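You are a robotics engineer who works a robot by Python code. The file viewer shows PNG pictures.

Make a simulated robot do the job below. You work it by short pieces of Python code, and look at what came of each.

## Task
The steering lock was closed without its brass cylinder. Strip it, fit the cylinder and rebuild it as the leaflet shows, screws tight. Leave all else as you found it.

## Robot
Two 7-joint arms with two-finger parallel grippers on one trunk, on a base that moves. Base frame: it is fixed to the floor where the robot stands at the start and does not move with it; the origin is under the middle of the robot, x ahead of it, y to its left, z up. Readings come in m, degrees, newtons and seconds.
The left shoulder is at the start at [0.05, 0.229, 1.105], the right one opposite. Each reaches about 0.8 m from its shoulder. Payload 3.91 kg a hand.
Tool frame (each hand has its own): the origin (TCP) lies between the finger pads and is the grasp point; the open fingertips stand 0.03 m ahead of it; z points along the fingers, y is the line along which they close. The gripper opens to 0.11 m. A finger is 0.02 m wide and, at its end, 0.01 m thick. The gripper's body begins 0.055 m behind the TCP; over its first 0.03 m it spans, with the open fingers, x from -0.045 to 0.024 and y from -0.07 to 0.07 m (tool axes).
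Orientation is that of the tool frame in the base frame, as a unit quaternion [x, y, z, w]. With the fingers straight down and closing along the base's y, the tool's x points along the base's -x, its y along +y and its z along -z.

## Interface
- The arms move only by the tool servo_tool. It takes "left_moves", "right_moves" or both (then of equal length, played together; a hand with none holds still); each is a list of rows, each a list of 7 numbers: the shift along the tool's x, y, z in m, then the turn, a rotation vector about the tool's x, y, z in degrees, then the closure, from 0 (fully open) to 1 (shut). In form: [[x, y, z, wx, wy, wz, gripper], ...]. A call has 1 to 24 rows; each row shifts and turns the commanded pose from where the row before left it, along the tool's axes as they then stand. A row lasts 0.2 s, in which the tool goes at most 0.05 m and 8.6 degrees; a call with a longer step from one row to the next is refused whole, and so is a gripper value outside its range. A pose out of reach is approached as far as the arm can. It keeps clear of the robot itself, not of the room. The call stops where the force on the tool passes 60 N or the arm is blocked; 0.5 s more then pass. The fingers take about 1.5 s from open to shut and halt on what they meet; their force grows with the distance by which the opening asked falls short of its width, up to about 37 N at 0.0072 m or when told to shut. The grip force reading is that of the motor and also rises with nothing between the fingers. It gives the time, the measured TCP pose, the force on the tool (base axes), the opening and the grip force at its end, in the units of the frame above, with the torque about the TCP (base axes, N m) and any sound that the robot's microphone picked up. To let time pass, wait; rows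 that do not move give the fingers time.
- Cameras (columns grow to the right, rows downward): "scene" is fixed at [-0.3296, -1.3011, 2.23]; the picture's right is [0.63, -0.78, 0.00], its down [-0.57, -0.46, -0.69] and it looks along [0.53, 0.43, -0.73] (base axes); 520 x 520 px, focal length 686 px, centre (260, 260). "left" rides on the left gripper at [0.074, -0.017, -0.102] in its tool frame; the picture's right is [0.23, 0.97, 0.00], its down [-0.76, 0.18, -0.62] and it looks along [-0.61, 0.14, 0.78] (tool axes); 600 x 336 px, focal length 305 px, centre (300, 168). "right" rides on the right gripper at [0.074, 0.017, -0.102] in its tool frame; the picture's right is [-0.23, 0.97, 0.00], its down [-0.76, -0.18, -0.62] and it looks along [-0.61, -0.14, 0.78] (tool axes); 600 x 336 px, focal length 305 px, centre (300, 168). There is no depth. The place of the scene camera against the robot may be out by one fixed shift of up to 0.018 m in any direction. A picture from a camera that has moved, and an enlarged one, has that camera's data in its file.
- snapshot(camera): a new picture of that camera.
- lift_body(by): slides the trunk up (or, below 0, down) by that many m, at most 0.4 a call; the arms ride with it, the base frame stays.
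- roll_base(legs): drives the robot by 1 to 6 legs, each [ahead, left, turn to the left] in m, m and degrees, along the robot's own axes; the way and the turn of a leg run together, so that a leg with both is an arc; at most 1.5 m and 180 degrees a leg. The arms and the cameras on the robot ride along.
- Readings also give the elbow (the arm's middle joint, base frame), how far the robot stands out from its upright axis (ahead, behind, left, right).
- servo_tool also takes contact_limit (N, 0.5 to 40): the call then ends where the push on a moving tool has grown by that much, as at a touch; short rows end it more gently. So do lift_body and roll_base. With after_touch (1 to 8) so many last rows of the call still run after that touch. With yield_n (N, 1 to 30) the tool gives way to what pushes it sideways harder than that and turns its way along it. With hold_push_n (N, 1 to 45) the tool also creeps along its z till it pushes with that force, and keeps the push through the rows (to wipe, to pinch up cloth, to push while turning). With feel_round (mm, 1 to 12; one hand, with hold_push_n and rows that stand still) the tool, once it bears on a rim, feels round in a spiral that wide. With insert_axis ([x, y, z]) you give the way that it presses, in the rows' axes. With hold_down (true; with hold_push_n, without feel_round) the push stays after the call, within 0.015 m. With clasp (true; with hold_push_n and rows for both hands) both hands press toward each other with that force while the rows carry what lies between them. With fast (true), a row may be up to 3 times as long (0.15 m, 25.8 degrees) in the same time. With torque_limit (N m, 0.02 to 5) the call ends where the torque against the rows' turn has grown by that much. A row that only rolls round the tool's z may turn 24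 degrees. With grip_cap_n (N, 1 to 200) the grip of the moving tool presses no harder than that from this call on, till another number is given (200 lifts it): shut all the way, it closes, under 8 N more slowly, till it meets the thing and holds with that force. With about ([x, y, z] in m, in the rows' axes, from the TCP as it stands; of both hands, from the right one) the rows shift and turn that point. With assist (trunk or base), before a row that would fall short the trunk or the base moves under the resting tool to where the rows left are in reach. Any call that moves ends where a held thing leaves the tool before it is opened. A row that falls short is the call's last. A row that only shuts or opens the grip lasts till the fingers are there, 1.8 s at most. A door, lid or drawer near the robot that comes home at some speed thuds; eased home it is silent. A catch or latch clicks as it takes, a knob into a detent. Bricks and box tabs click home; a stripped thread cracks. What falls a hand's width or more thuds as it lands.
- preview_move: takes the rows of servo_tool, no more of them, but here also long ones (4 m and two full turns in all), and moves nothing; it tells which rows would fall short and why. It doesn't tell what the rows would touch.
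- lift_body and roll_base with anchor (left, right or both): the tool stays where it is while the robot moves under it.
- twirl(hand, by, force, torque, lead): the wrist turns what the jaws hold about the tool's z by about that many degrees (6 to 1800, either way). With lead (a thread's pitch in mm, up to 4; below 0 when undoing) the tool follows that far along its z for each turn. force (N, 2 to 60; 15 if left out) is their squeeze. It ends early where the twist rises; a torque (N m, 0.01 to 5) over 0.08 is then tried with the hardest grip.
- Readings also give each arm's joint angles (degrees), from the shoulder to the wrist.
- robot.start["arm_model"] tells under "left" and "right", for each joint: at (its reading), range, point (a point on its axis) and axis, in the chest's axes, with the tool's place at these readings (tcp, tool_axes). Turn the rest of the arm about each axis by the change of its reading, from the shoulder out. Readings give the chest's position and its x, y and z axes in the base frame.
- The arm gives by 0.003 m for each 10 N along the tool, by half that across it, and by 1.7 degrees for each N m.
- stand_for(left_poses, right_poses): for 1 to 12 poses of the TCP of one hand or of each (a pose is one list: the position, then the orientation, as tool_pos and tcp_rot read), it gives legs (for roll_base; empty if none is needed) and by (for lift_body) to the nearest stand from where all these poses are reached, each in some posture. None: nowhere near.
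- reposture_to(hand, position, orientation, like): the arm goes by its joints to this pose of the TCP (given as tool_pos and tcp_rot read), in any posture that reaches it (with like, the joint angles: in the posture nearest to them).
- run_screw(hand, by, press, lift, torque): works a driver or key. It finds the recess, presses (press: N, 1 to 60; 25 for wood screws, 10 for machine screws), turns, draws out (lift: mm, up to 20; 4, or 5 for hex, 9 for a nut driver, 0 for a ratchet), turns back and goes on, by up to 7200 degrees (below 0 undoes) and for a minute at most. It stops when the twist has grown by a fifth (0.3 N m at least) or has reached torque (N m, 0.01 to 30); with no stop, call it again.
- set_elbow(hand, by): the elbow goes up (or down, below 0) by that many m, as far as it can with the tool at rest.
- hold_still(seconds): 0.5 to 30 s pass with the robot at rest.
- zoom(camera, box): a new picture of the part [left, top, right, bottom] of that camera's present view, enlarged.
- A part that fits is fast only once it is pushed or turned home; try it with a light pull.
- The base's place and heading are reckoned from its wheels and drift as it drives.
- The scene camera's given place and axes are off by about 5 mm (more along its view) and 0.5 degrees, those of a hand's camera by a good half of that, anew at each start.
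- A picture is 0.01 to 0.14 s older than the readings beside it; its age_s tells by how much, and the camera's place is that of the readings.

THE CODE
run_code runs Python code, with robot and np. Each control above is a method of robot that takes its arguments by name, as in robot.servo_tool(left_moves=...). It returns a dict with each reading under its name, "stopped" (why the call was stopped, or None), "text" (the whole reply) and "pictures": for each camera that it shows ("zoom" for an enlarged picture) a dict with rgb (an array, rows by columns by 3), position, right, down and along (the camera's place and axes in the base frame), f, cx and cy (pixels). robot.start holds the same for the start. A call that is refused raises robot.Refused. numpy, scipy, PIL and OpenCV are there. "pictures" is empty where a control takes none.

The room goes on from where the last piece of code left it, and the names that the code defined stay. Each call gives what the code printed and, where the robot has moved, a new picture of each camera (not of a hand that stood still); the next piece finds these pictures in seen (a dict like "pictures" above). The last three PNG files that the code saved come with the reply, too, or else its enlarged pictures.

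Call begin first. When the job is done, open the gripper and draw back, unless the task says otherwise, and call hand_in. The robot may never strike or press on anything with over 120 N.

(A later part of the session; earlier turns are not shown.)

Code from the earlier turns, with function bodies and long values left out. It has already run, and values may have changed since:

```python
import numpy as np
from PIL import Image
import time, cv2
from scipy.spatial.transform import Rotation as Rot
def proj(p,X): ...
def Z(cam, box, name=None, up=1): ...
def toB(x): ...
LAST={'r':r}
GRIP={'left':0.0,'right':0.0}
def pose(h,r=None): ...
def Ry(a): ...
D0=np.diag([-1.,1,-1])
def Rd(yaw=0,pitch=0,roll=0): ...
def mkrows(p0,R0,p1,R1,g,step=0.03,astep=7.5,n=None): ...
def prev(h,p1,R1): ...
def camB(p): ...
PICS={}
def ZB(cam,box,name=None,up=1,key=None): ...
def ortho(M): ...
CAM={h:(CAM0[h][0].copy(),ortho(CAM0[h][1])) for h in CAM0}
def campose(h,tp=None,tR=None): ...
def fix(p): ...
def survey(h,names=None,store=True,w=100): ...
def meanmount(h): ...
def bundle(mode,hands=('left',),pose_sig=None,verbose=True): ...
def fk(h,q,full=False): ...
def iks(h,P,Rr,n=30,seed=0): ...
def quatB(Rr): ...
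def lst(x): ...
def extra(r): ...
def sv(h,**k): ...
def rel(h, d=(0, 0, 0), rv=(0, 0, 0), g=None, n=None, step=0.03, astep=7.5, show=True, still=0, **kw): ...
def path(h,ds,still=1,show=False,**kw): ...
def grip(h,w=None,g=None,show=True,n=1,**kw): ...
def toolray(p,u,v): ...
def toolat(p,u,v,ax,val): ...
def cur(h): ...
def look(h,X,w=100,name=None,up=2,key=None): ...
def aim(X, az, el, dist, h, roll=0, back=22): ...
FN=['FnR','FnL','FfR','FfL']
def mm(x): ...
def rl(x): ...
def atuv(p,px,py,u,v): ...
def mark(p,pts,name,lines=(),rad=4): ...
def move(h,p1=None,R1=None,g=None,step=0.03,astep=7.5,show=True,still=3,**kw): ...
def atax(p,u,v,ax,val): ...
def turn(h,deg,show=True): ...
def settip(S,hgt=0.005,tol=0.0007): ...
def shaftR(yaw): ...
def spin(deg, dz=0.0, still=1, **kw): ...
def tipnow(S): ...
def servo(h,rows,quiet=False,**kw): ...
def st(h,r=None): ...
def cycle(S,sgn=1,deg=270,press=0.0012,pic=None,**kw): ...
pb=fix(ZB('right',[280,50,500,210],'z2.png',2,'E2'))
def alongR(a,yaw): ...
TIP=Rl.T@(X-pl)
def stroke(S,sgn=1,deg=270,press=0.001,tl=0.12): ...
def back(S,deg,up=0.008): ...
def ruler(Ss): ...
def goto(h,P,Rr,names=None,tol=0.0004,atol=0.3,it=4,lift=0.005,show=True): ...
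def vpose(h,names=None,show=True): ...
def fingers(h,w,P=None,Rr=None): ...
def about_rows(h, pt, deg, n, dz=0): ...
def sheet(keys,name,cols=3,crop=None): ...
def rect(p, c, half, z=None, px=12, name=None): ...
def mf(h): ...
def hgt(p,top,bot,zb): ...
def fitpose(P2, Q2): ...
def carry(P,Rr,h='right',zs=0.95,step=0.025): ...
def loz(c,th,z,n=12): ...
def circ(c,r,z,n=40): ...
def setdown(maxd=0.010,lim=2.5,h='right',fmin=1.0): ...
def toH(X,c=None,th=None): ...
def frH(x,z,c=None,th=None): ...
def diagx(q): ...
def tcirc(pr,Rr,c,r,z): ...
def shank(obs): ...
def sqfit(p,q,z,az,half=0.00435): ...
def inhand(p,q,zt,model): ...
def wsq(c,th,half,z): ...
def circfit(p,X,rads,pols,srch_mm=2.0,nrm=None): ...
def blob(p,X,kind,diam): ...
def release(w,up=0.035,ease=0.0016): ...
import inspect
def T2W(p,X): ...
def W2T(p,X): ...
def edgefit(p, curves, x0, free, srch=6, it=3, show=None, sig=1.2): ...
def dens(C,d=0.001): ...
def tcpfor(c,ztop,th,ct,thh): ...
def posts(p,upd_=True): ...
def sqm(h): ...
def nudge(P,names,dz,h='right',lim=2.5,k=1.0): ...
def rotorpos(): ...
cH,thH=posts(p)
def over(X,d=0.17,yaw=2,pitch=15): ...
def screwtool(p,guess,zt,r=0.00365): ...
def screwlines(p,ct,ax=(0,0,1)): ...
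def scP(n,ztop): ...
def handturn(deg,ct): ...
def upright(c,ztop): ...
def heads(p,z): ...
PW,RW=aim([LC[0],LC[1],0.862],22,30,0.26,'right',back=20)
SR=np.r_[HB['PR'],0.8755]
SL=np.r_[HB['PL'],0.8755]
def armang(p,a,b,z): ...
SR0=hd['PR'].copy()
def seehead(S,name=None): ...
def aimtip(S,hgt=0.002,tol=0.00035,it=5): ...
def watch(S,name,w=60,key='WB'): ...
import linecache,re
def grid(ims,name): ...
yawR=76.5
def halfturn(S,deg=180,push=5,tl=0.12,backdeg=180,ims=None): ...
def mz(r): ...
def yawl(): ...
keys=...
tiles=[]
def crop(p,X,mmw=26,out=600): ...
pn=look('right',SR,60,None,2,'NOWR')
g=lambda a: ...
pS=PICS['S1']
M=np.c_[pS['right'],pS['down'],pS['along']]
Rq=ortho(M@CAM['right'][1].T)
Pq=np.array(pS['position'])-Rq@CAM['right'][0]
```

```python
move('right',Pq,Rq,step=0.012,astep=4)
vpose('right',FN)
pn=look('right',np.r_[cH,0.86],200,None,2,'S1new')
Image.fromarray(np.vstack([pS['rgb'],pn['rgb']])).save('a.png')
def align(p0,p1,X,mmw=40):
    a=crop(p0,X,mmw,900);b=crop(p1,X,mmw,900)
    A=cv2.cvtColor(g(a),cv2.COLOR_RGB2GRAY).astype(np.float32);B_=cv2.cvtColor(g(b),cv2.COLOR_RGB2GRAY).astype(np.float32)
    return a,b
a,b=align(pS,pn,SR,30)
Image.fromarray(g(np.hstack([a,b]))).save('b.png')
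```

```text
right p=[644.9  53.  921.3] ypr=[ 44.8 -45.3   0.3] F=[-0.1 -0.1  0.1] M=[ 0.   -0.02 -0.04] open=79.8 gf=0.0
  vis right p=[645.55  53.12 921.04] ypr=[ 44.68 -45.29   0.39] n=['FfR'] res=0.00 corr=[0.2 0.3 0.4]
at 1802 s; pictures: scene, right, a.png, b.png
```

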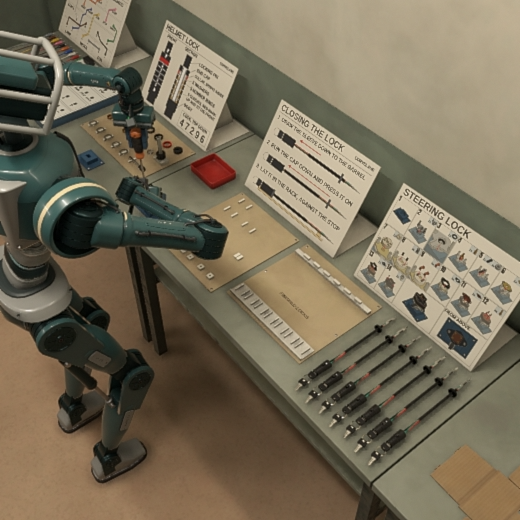

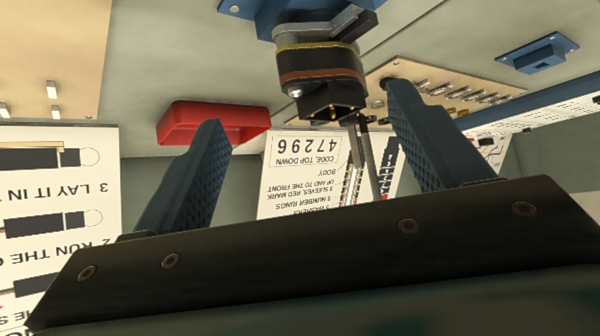

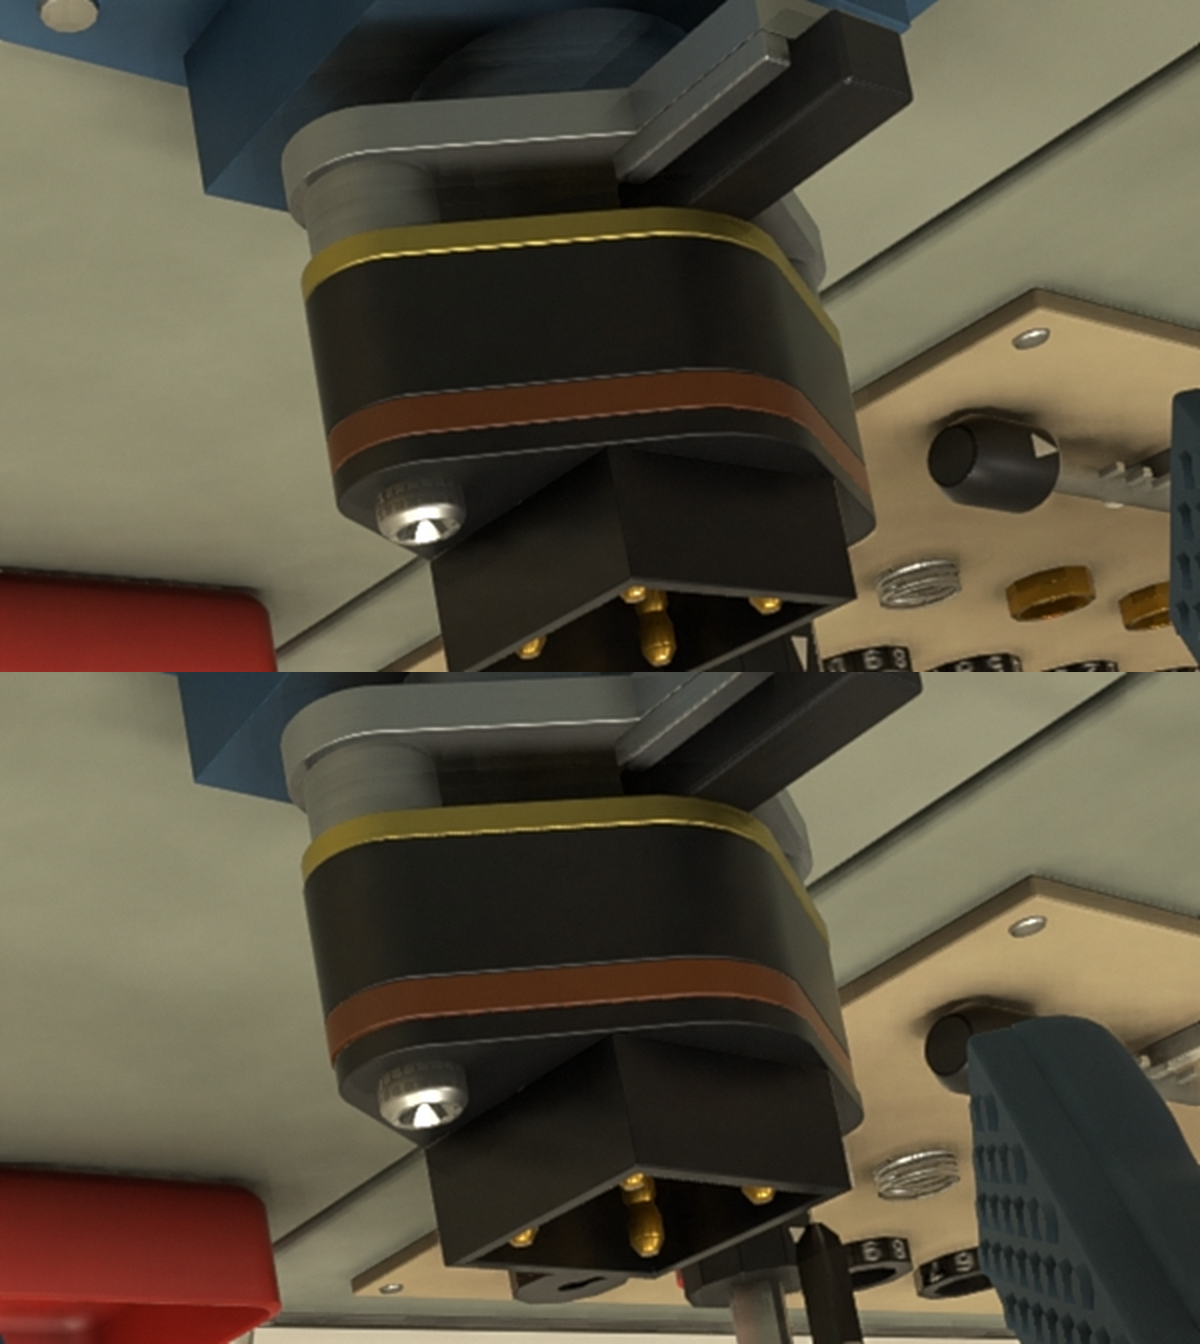

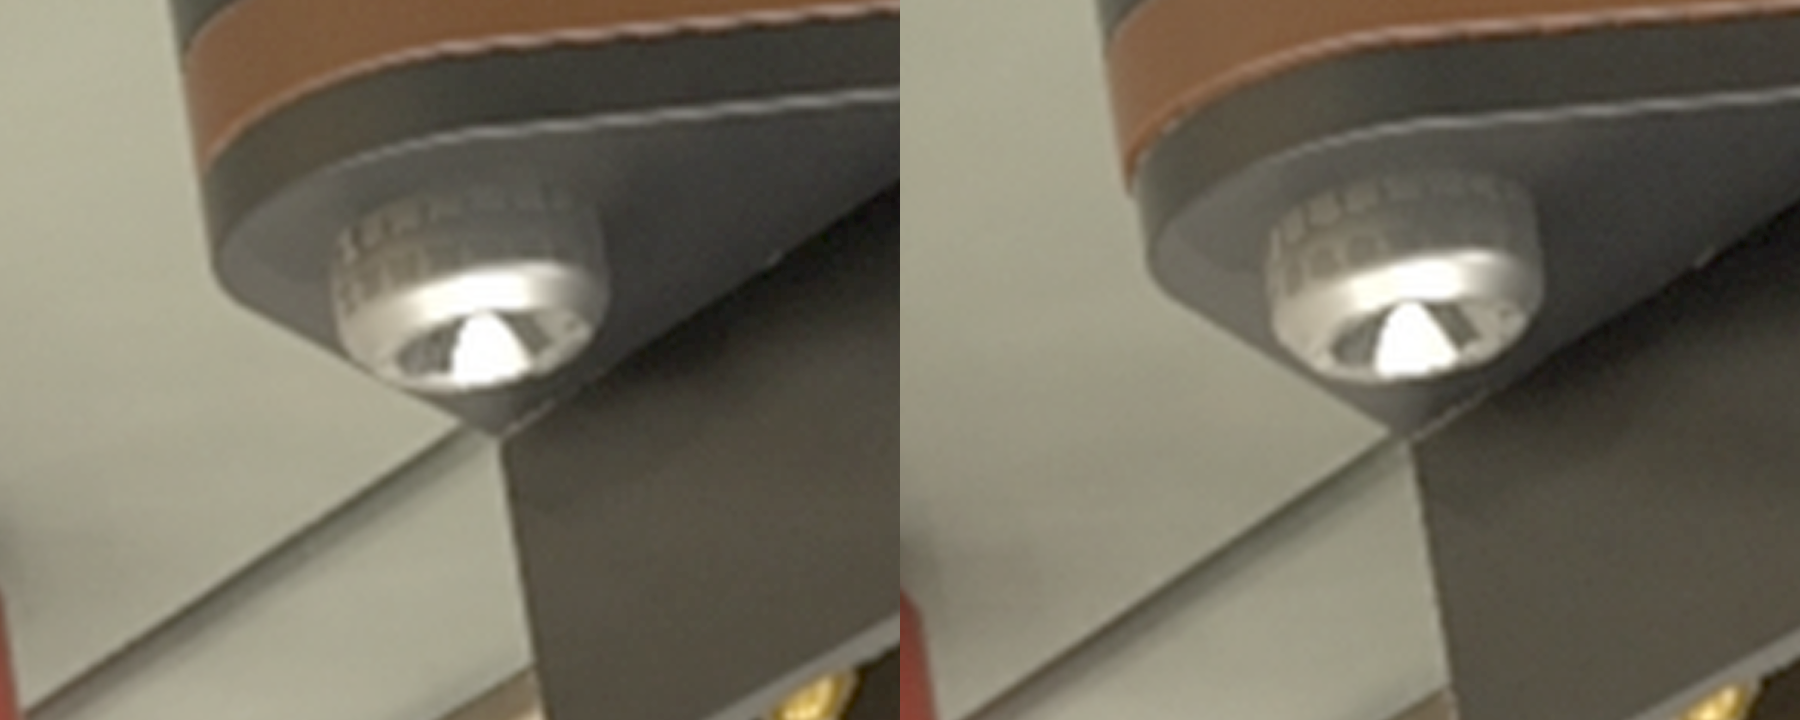

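```python
move('right',PW,RW,step=0.012,astep=4,show=False)
yawL=44.0
rel('left',(0,0,0.02),step=0.004,show=False)
SR0[2]=0.8755
Rl=shaftR(yawR);move('left',SR0+[0,0,0.024]-Rl@TIP,Rl,step=0.015,show=False)
pl,Rl=pose('left');e=SR0+[0,0,0.007]-(pl+Rl@TIP);rel('left',e,step=0.004,still=3,show=False)
def enter(S,push=12):
    e=aimtip(S,0.003,tol=0.0006,it=4)
    r=rel('left',(0,0,-0.010),step=0.001,contact_limit=3,still=0,show=False,quiet=True)
    r=servo('left',[[0,0,0,0,0,0,GRIP['left']]]*8,hold_push_n=push);print('in',tipnow(S),st('left'))
def twist(n=6):
    v=[mz(LAST['r'])]+[mz(servo('left',[[0,0,0,0,0,0,GRIP['left']]],quiet=True)) for i in range(n-1)]
    return np.array(v)
enter(SR0)
print('base',twist().round(2))
for k in range(5):
    r=spin(-6,still=2,hold_push_n=12);v=twist()
    print(round(yawl(),1),v.round(2),v.mean().round(3),toB(LAST['r']['left_force']).round(1))
    if r['stopped'] or v.mean()>0.42: break
for k in ('L1','L2','L3'): print(k,PICS[k]['rgb'].shape)
Image.fromarray(PICS['L3']['rgb']).save('a.png')
```

```text
head-tip [-3.08  0.52 -6.64] 0.53
  head-tip [ 1.59 -0.5  -1.54] 0.33
  head-tip [-1.66  0.19 -4.94] 0.5
  head-tip [-0.22  0.34 -2.54] 0.47
in [-2.63 -0.54 -4.27] left p=[ 686.2   85.1 1042.3] ypr=[76.2 -0.4 -0.1] F=[-0.9 -0.6 10.7] M=[-0.1   0.18  0.05] open=31.4 gf=33.0
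base [0.05 0.04 0.07 0.07 0.04 0.02]
70.7 [0.1  0.15 0.11 0.13 0.12 0.14] 0.125 [-0.3  0.8 11. ]
64.5 [0.19 0.15 0.13 0.17 0.14 0.13] 0.152 [-0.3 -1.4 10.7]
58.5 [0.13 0.18 0.17 0.14 0.14 0.17] 0.155 [-0.4  0.3 11.6]
52.5 [0.2  0.17 0.19 0.18 0.16 0.13] 0.172 [-0.9  0.3 12.1]
46.7 [0.17 0.17 0.19 0.19 0.17 0.16] 0.175 [-0.6  0.3  9.9]
L1 (672, 1200, 3)
L2 (672, 1200, 3)
L3 (672, 1200, 3)
at 1830 s; pictures: scene, right, left, a.png
```

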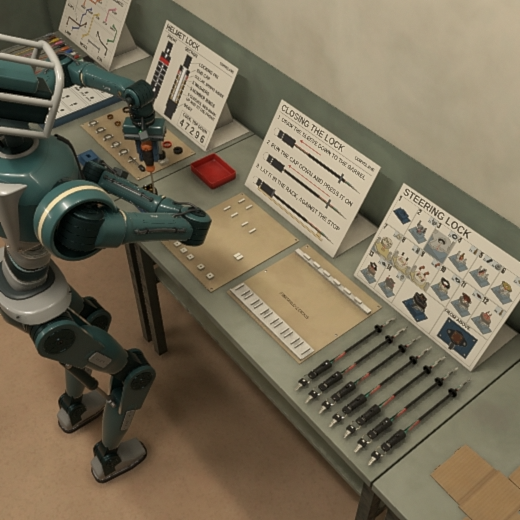

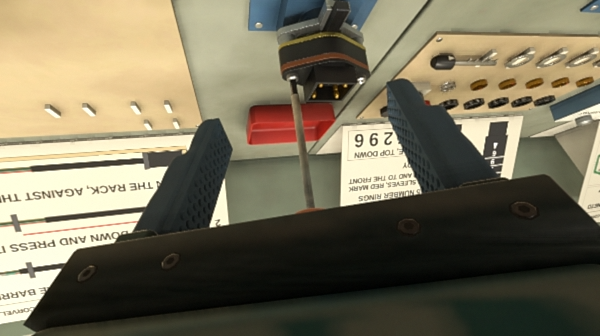

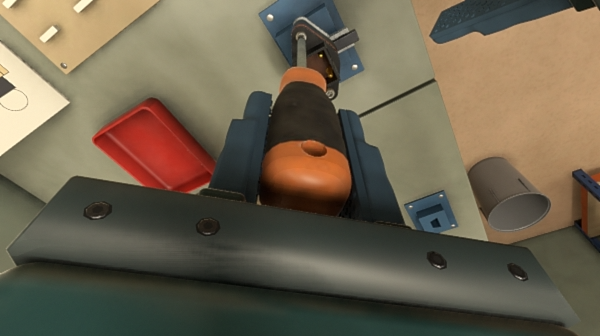

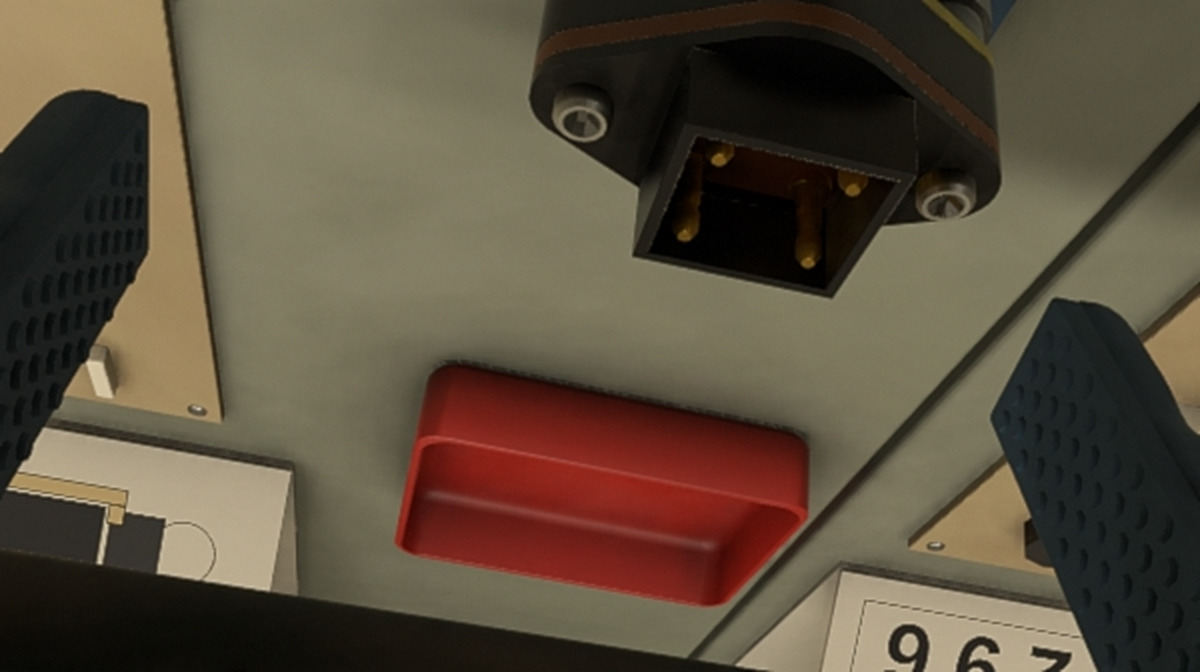

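```python
LOGR=[]
for k in range(7):
    r=spin(-12,still=2,hold_push_n=14);v=twist()
    LOGR.append((yawl(),v.mean()))
    print(round(yawl(),1),v.round(2),v.mean().round(3),toB(LAST['r']['left_force']).round(1),round(pose('left')[0][2]*1000,1))
    if r['stopped'] or v.mean()>0.42 or (k and v.mean()<LOGR[-2][1]-0.04): break
Z('scene',[400,215,500,345],'b.png',2)
grid([watch(SR,None)],'a.png')
```

```text
34.8 [0.27 0.24 0.22 0.24 0.23 0.25] 0.242 [-1.5  0.1 14.7] 1042.7
22.6 [0.26 0.26 0.23 0.19 0.21 0.25] 0.233 [-0.9 -0.4 14.4] 1042.7
11.0 [0.3  0.25 0.23 0.22 0.26 0.24] 0.25 [-0.5  0.9 14. ] 1042.7
-0.8 [0.3  0.25 0.27 0.29 0.22 0.29] 0.27 [-1.4 -0.  13.9] 1042.7
-13.1 [0.33 0.25 0.32 0.31 0.31 0.28] 0.3 [-1.3  0.  14.3] 1042.8
-25.0 [0.33 0.32 0.31 0.29 0.3  0.3 ] 0.308 [-0.7  1.  11.6] 1042.8
-36.7 [0.4  0.41 0.36 0.35 0.37 0.38] 0.378 [-0.9  0.2 12.5] 1042.8
at 1848 s; pictures: scene, left, b.png, a.png
```

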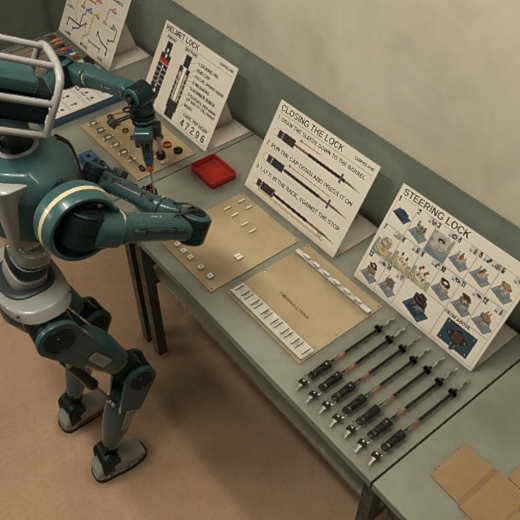

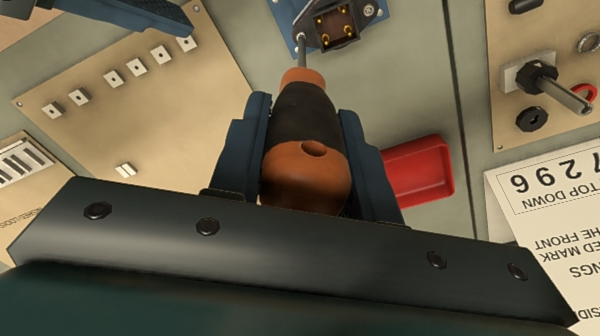

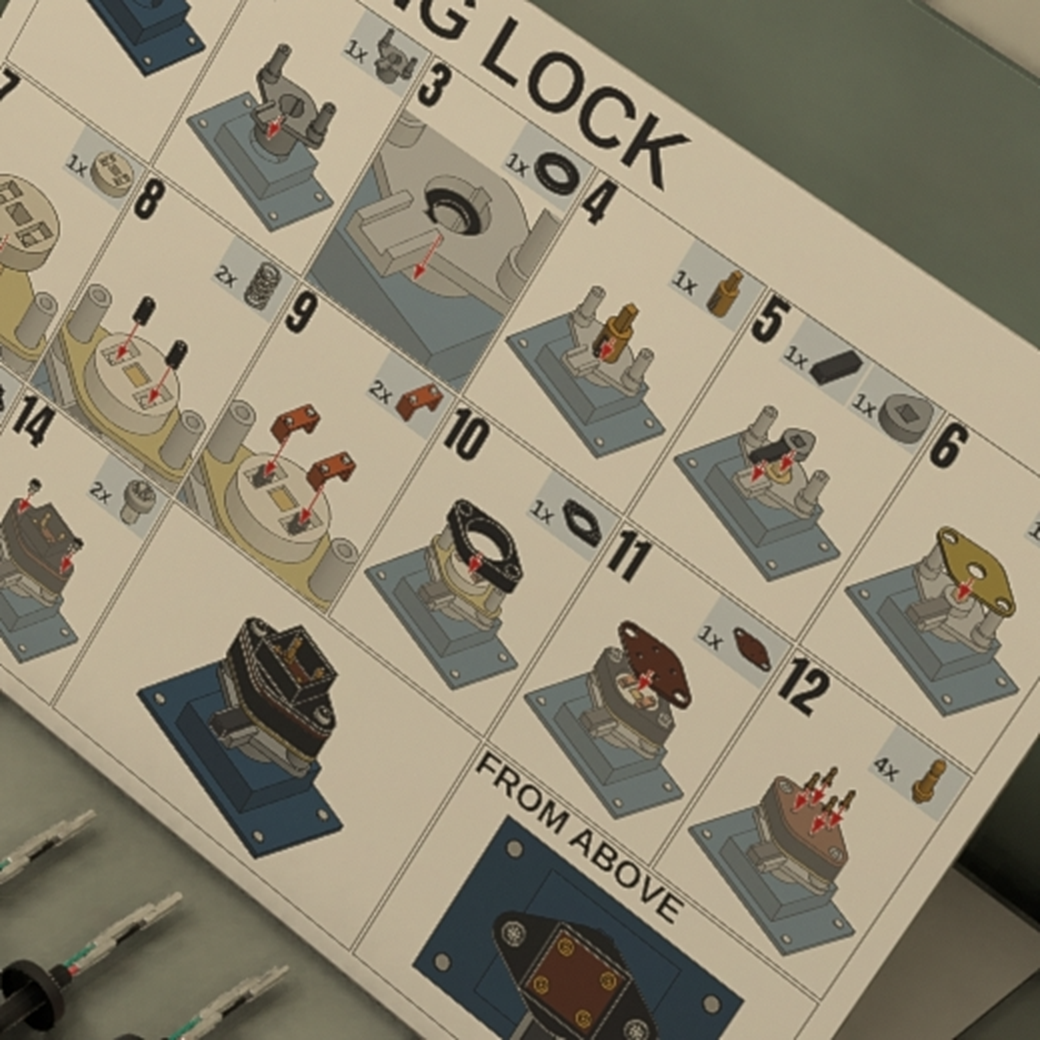

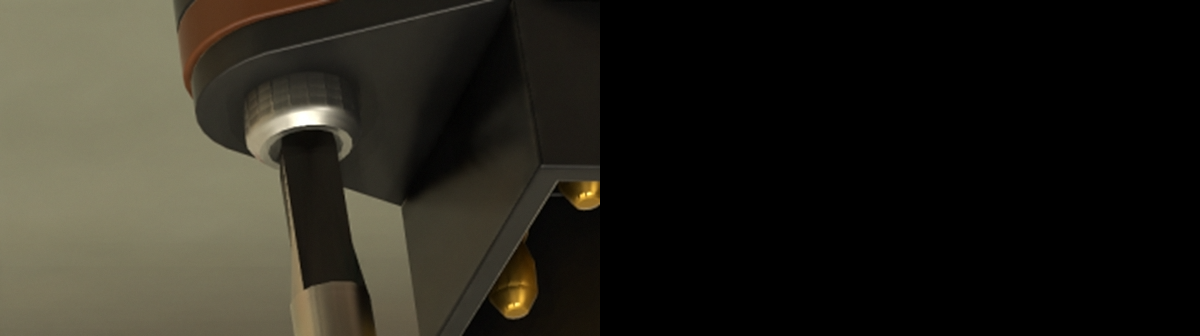

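```python
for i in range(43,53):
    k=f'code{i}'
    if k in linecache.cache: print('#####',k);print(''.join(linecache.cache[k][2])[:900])
Image.fromarray(pb['rgb']).save('a.png')
```

```text
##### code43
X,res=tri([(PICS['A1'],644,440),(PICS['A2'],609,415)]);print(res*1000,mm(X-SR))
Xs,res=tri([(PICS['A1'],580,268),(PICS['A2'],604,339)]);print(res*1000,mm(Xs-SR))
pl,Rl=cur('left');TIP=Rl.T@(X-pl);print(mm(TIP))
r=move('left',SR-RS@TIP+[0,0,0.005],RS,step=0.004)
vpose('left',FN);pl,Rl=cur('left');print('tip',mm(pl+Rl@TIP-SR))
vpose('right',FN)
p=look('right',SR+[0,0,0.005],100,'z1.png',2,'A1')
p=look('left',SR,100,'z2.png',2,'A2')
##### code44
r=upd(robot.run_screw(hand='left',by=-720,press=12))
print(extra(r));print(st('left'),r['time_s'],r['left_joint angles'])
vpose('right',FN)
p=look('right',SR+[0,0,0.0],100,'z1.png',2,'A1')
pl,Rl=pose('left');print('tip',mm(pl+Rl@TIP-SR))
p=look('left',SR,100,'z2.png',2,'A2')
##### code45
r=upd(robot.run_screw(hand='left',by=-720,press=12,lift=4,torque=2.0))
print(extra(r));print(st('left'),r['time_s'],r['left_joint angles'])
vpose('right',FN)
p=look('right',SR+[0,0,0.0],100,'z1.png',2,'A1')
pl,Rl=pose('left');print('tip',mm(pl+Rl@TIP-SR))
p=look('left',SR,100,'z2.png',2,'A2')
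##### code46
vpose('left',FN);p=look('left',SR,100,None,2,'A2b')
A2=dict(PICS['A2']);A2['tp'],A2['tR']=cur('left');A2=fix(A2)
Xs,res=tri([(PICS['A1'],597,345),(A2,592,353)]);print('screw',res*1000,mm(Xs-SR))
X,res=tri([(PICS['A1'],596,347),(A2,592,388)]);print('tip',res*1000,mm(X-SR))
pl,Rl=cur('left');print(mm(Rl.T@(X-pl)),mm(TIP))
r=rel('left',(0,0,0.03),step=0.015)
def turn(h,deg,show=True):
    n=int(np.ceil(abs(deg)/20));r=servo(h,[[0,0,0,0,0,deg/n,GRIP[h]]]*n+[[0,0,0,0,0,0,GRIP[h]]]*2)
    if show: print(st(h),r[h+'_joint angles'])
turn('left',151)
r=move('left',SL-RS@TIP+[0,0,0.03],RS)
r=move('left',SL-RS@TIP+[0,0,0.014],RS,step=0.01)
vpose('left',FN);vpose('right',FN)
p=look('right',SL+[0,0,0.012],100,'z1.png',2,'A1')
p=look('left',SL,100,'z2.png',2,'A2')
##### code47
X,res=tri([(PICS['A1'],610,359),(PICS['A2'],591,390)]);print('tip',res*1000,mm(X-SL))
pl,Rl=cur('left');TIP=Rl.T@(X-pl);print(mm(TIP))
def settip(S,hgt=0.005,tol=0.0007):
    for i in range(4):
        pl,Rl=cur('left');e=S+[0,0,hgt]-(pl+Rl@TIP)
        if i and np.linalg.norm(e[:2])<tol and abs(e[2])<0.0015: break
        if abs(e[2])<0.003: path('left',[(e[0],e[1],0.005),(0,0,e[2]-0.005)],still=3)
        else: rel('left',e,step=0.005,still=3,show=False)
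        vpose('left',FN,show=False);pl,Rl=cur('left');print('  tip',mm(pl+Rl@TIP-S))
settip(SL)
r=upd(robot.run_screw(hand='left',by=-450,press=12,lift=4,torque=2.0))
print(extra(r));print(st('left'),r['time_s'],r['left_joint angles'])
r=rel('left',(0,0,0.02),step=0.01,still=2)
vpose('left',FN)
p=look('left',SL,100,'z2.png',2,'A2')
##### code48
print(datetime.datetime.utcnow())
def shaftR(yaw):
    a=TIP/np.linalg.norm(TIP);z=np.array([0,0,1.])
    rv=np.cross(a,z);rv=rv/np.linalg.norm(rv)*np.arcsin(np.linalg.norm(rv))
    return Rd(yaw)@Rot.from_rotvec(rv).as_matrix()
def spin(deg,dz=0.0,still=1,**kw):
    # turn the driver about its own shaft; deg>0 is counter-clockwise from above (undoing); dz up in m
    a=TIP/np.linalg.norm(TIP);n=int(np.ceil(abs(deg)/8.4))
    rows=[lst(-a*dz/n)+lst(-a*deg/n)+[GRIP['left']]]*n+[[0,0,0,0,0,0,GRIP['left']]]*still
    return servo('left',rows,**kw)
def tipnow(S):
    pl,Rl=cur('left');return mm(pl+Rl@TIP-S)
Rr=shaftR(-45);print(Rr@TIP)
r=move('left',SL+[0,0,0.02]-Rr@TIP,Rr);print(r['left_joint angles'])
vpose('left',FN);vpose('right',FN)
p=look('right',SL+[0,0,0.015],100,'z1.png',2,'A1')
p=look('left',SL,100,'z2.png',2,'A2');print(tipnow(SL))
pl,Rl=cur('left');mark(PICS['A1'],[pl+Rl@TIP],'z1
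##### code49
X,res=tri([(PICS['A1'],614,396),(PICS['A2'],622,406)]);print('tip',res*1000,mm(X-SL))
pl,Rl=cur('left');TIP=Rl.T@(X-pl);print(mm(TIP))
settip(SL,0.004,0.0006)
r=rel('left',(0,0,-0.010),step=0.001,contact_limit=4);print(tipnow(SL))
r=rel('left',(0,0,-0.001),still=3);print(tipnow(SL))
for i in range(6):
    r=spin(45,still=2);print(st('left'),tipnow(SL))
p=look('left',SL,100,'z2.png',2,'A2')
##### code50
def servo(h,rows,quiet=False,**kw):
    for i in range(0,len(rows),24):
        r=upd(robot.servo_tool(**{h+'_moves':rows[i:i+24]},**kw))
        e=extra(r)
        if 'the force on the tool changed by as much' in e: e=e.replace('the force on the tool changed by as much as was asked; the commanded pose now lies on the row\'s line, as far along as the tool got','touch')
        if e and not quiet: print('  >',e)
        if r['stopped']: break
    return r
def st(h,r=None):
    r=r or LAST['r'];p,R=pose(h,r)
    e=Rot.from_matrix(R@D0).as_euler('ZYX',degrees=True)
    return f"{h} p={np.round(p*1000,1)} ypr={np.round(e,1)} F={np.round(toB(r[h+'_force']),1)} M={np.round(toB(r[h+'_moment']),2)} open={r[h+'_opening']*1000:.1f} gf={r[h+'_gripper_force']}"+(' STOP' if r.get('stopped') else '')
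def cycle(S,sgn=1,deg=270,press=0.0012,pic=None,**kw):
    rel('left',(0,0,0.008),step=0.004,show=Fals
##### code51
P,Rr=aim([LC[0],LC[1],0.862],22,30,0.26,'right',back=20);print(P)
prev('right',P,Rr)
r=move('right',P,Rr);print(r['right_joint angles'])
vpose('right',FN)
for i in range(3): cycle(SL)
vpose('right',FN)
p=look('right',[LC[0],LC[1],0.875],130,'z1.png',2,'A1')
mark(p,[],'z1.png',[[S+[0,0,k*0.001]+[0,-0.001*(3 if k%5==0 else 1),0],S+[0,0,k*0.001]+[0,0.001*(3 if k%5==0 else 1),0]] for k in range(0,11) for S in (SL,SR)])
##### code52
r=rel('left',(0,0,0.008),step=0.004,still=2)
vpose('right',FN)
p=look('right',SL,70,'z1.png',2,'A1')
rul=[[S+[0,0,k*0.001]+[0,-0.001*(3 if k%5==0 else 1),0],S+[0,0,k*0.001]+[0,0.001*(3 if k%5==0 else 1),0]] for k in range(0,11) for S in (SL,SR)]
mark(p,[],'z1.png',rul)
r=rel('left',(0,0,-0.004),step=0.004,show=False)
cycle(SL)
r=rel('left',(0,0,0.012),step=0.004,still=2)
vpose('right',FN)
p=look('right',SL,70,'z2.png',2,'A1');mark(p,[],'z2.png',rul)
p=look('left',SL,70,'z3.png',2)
at 1848 s; pictures: a.png
```

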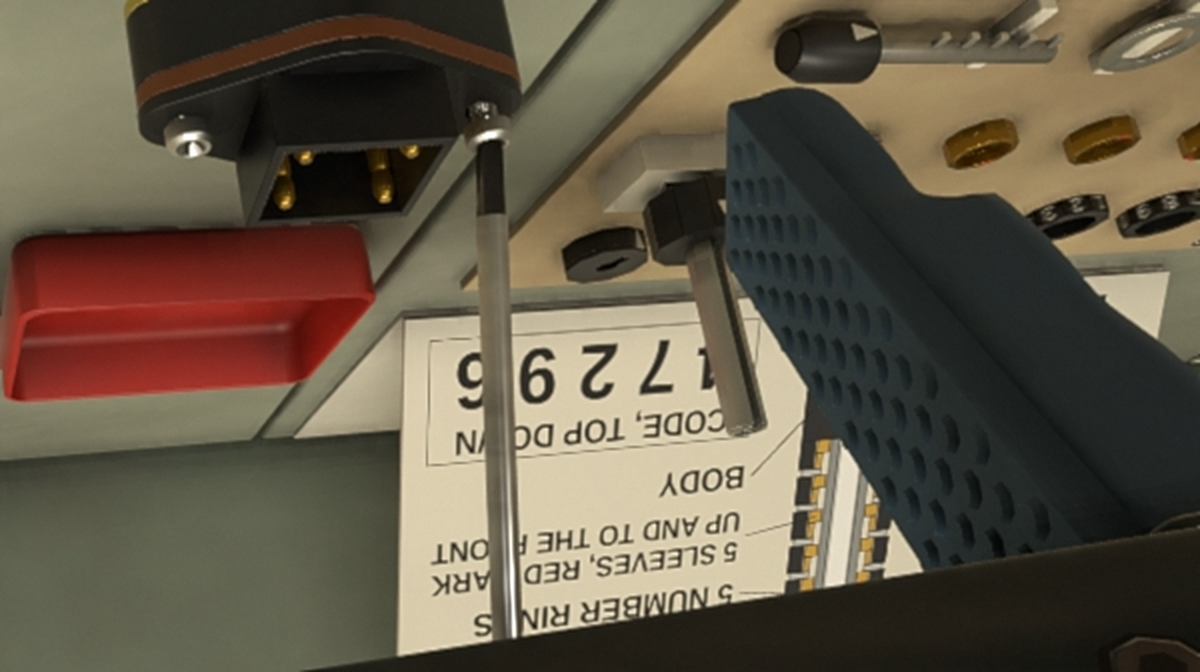

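```python
spin(3,still=2);yawR=yawl()
rel('left',(0,0,0.02),step=0.003,still=3)
vpose('right',FN,show=False)
p2=look('right',SR,60,None,2,'NOWR2')
def cr(p,uv,mmw=24,out=600):
    s=p['f']/((SR-p['position'])@p['along'])*1e-3;k=out/(mmw*s)
    M=np.array([[k,0,out/2-uv[0]*k],[0,k,out*0.45-uv[1]*k]]);return g(cv2.warpAffine(np.ascontiguousarray(p['rgb']),M,(out,out),flags=cv2.INTER_CUBIC))
pics=[PICS['E2'],pb,PICS['NOWR'],p2]
tiles=[cr(p,proj(p,SR)) for p in pics]
for p in pics: print(mm(p['position']))
im=np.vstack([np.hstack(tiles[:2]),np.hstack(tiles[2:])])
Image.fromarray(im).save('a.png')
```

```text
left p=[ 688.3   86.4 1056. ] ypr=[-34.7  -0.2  -0.2] F=[-0.2  0.3 -0.1] M=[-0.02 -0.01  0.01] open=31.4 gf=32.7
[478.21  34.57 988.6 ]
[479.39  29.99 989.14]
[480.12  29.51 992.43]
[479.1   30.35 991.95]
at 1851 s; pictures: scene, left, a.png
```

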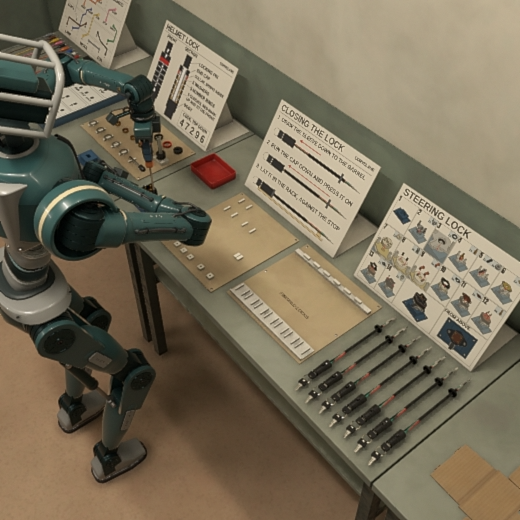

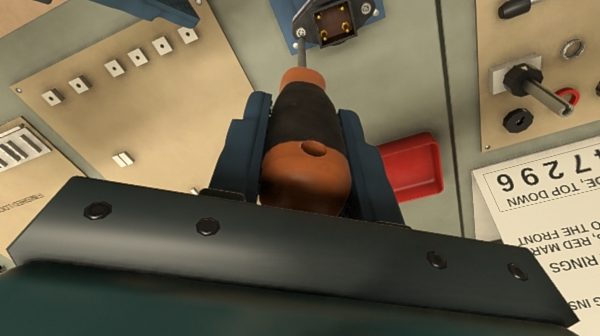

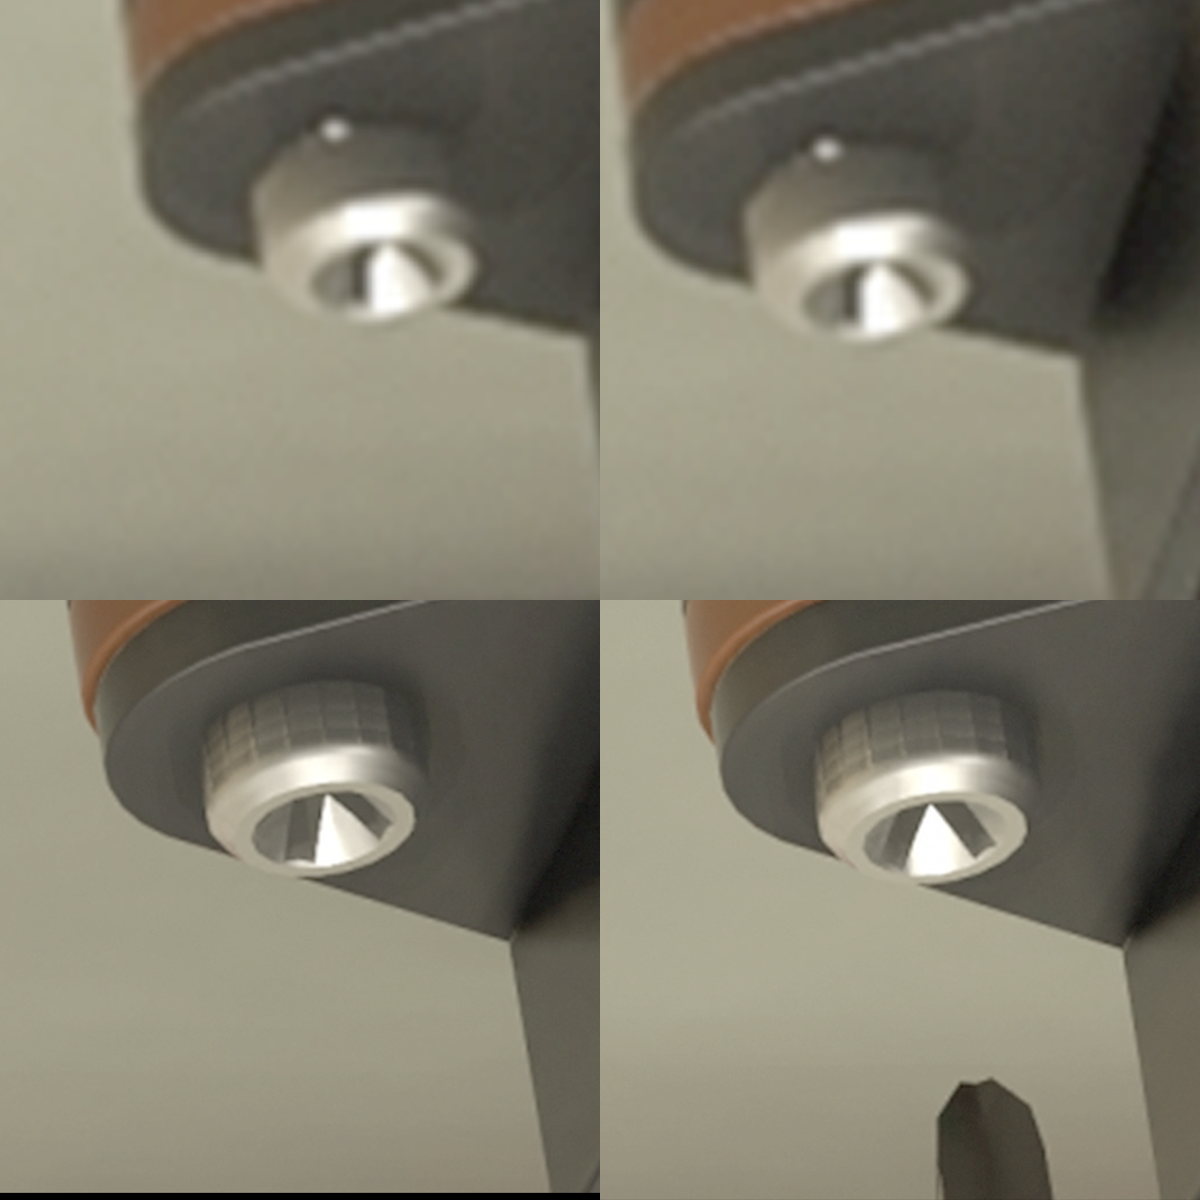

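```python
def finish(target=0.49,push=18,steps=12):
    log=[]
    for k in range(steps):
        r=spin(-10,still=2,hold_push_n=push);v=twist(5);log.append(v.mean())
        print(round(yawl(),1),v.mean().round(3),toB(LAST['r']['left_force']).round(1),round(pose('left')[0][2]*1000,1),extra(r))
        if r['stopped'] or v.mean()>target or (k>1 and v.mean()<max(log)-0.07) or yawl()<-35: break
    spin(3,still=2);y=yawl()
    rel('left',(0,0,0.026),step=0.003,still=3,show=False);return y
spin(90,still=2);print(st('left'))
pl,Rl=pose('left');e=SR0+[0,0,0.005]-(pl+Rl@TIP);rel('left',e,step=0.004,still=3,show=False)
enter(SR0,18)
yawR=finish(steps=8)
vpose('left',FN)
q=look('left',SR0,60,None,2,'TR2');Image.fromarray(q['rgb']).save('a.png')
```

```text
left p=[ 686.2   85.5 1056.6] ypr=[55.4 -0.3  0. ] F=[-0.4 -0.8 -0.8] M=[ 0.03 -0.03  0.  ] open=31.4 gf=32.2
  head-tip [-2.41 -0.18 -4.93] 0.55
  head-tip [-1.21 -0.19 -2.83] 0.52
  head-tip [ 0.16  0.04 -2.63] 0.48
in [-1.19 -0.53 -3.86] left p=[ 688.    86.  1042.7] ypr=[55.4 -0.1 -0.1] F=[-0.5  0.2 16.9] M=[-0.02  0.18  0.06] open=31.4 gf=32.6
46.1 0.372 [-0.9  0.7 17. ] 1042.7 
36.3 0.384 [-1.1  0.3 18. ] 1042.7 
26.2 0.43 [-0.9  0.  16.8] 1042.9 
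17.7 1.134 [-0.6 -0.  17. ] 1041.1 
  vis left p=[ 689.35   88.78 1046.19] ypr=[19.68 -0.36  0.49] n=['FnL', 'FfR'] res=0.01 corr=[-0.2  0.6 -0.2]
at 1874 s; pictures: scene, left, a.png
```

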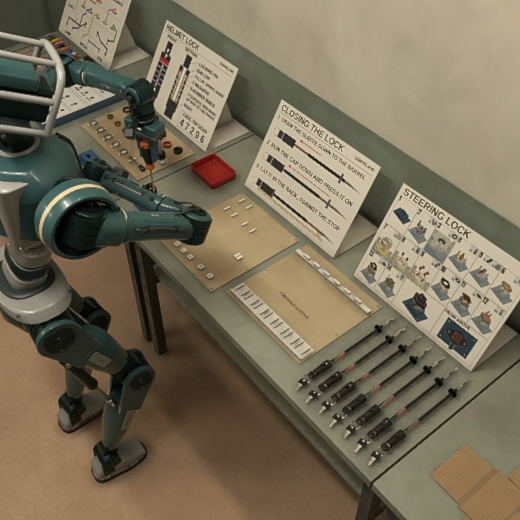

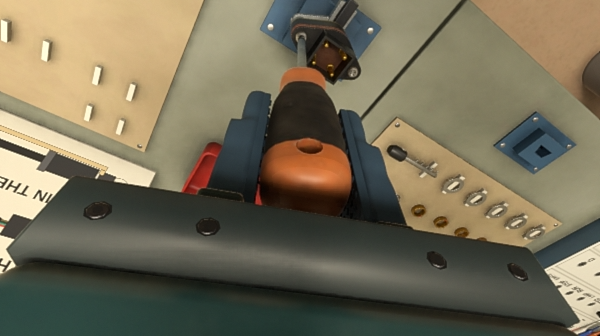

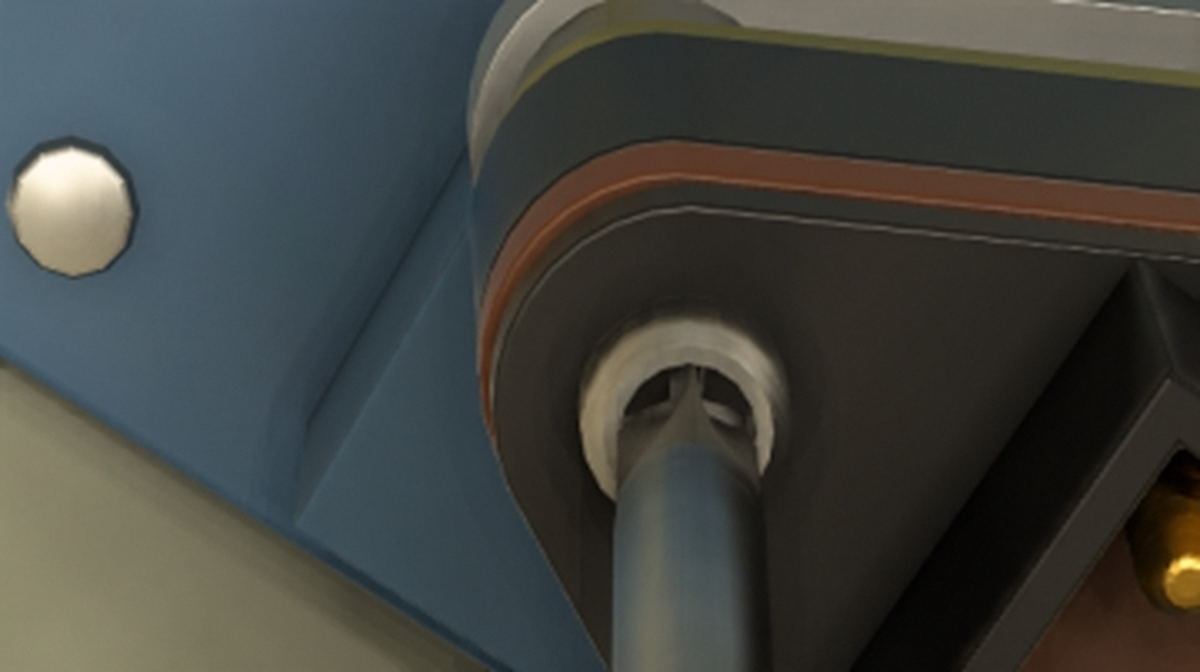

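```python
print(LAST['r']['text'][:1500]);print(st('left'))
grid([watch(SR+[0,0,0.005],None),watch(SL,None)],'a.png')
p=look('right',np.r_[cH,0.86],220,None,2,'CK');Image.fromarray(p['rgb']).save('b.png')
```

```text
time_s: 1873.9
left_tool_pos: [0.6929, -0.0604, 1.0461]
left_tcp_rot: [-0.064, 0.998, 0.004, 0.003]
left_force: [1.9, 2.1, -36.0]
left_mean force: [2.67, 1.17, -36.23]
left_moment: [0.08, -0.3, 0.79]
left_opening: 0.0324
left_gripper_force: 36.3
left_joint angles: [88.7, 32.6, -82.4, 110.5, -89.0, 97.4, -82.8]
left_elbow: [0.6654, 0.2324, 1.203]
right_tool_pos: [0.599, -0.0664, 0.9582]
right_tcp_rot: [-0.083, 0.937, 0.027, 0.338]
right_force: [-0.5, 0.7, 0.3]
right_mean force: [-0.33, -0.01, 0.04]
right_moment: [-0.04, -0.02, -0.02]
right_opening: 0.0798
right_gripper_force: 0.0
right_joint angles: [60.8, 6.9, -92.5, 126.1, 22.0, -102.7, 85.9]
right_elbow: [0.5368, -0.3767, 1.0502]
left joints allow a turn about the tool's z of: [80.0, -260.0]
trunk travel left (down, up): [-0.424, 0.079]
robot x, y, heading: [0.2719, -0.0675, -12.0]
stands out: [0.455, 0.295, 0.44, 0.308]
chest position: [0.2779, -0.0691, 1.2038]
chest axes: [[0.9783, -0.2072, -0.0027], [0.2072, 0.9783, -0.0008], [0.0028, 0.0002, 1.0]]
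left p=[ 689.9   88.6 1046.1] ypr=[19.6 -0.4  0.4] F=[  1.4   2.5 -36. ] M=[ 0.14 -0.28  0.79] open=32.4 gf=36.3
at 1874 s; pictures: a.png, b.png
```

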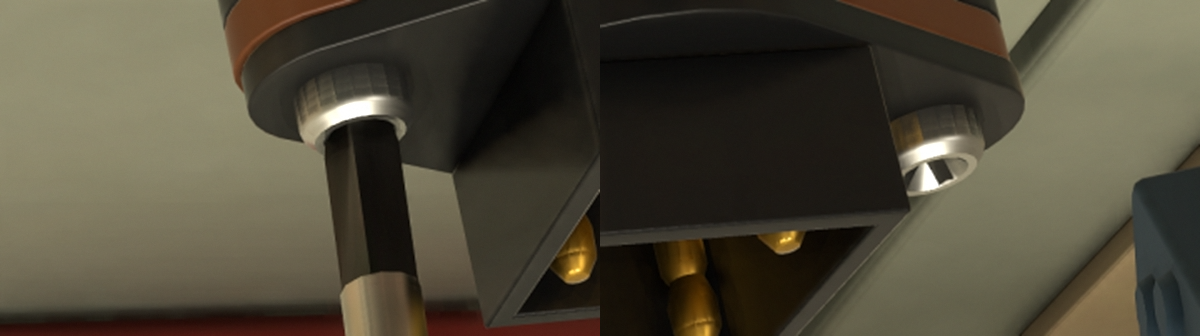

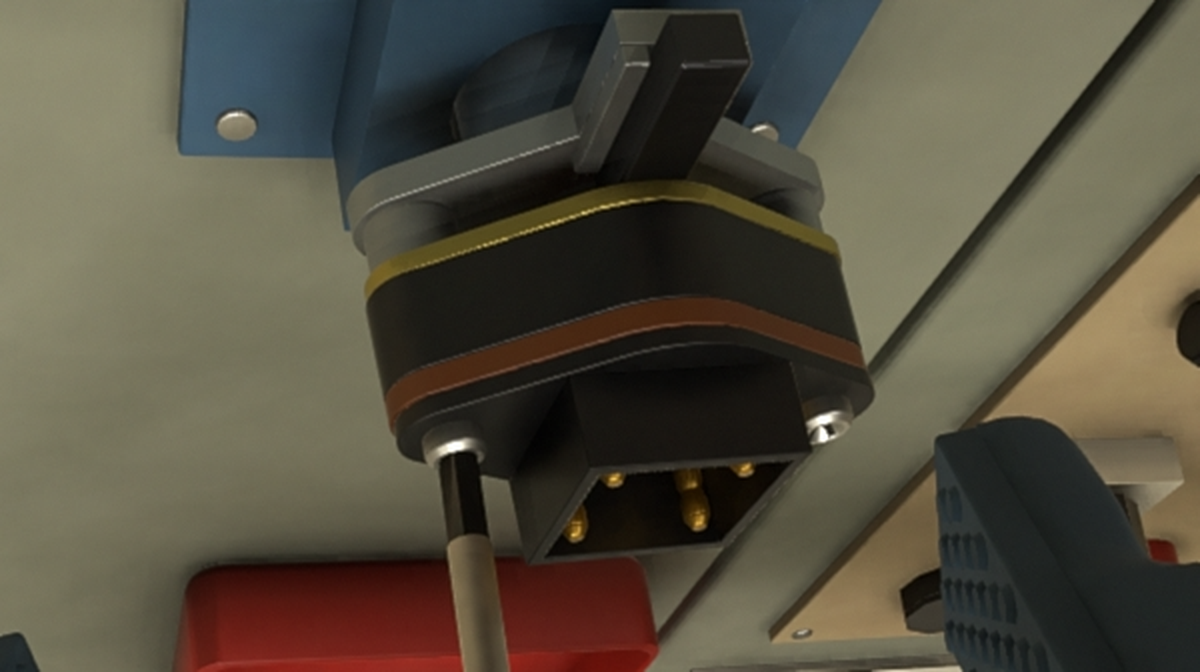

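```python
for k in range(12):
    fz=mf('left')[2]
    if fz>2.5: break
    d=min(0.004,max(0.0008,(4-fz)*0.0002))
    rel('left',(0,0,-d),step=0.002,still=3)
for k in range(8):
    m=twist(3).mean();print('twist',round(m,2),round(yawl(),1),LAST['r']['left_opening'],mf('left'))
    if m<0.06: break
    spin(min(3,max(1.0,m*5)),still=3)
print(st('left'))
grid([watch(SR+[0,0,0.005],None),watch(SL,None)],'a.png')
p=look('right',np.r_[cH,0.86],220,None,2,'CK2');Image.fromarray(p['rgb']).save('b.png')
```

```text
left p=[ 688.7   87.6 1046.2] ypr=[19.4 -0.3  0.6] F=[  1.    1.9 -25.1] M=[ 0.25 -0.01  0.77] open=32.4 gf=36.2
left p=[ 689.2   87.6 1046.3] ypr=[19.  -0.4  0.4] F=[  0.1   2.  -15.4] M=[ 0.31 -0.1   0.45] open=32.4 gf=35.8
left p=[ 688.3   86.6 1046.6] ypr=[18.3 -0.4  0.3] F=[ 0.   0.9 -5.1] M=[0.14 0.   0.1 ] open=32.4 gf=35.9
left p=[ 687.3   87.4 1046.6] ypr=[18.1 -0.2  0.1] F=[-0.   0.1 -0.6] M=[ 0.02 -0.02  0.01] open=32.4 gf=36.6
left p=[ 687.4   86.6 1045.5] ypr=[18.3 -0.2 -0.1] F=[-1.1 -0.  -0.1] M=[-0.1  -0.01  0.01] open=32.4 gf=36.4
left p=[ 687.4   86.5 1045.5] ypr=[18.3 -0.2 -0.1] F=[-1.  -1.2 -0.3] M=[-0.07  0.   -0.01] open=32.4 gf=36.2
left p=[ 687.    86.  1044.5] ypr=[18.3 -0.2 -0.2] F=[-0.4 -1.4  1. ] M=[-0.18 -0.01  0.02] open=32.4 gf=36.0
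left p=[ 686.9   86.3 1044.1] ypr=[18.3  0.  -0.2] F=[-0.3 -2.2  2.9] M=[-0.22  0.02  0.02] open=32.4 gf=36.4
left p=[ 686.9   86.3 1044. ] ypr=[18.3  0.  -0.2] F=[-0.8 -0.9  2.3] M=[-0.24 -0.02 -0.02] open=32.4 gf=36.2
twist -0.01 18.3 0.0324 [-0.1 -1.5  2.4]
left p=[ 686.9   86.3 1044. ] ypr=[18.3  0.  -0.2] F=[-0.6 -1.5  2.8] M=[-0.23 -0.02 -0.01] open=32.4 gf=36.8
at 1884 s; pictures: scene, left, a.png, b.png
```

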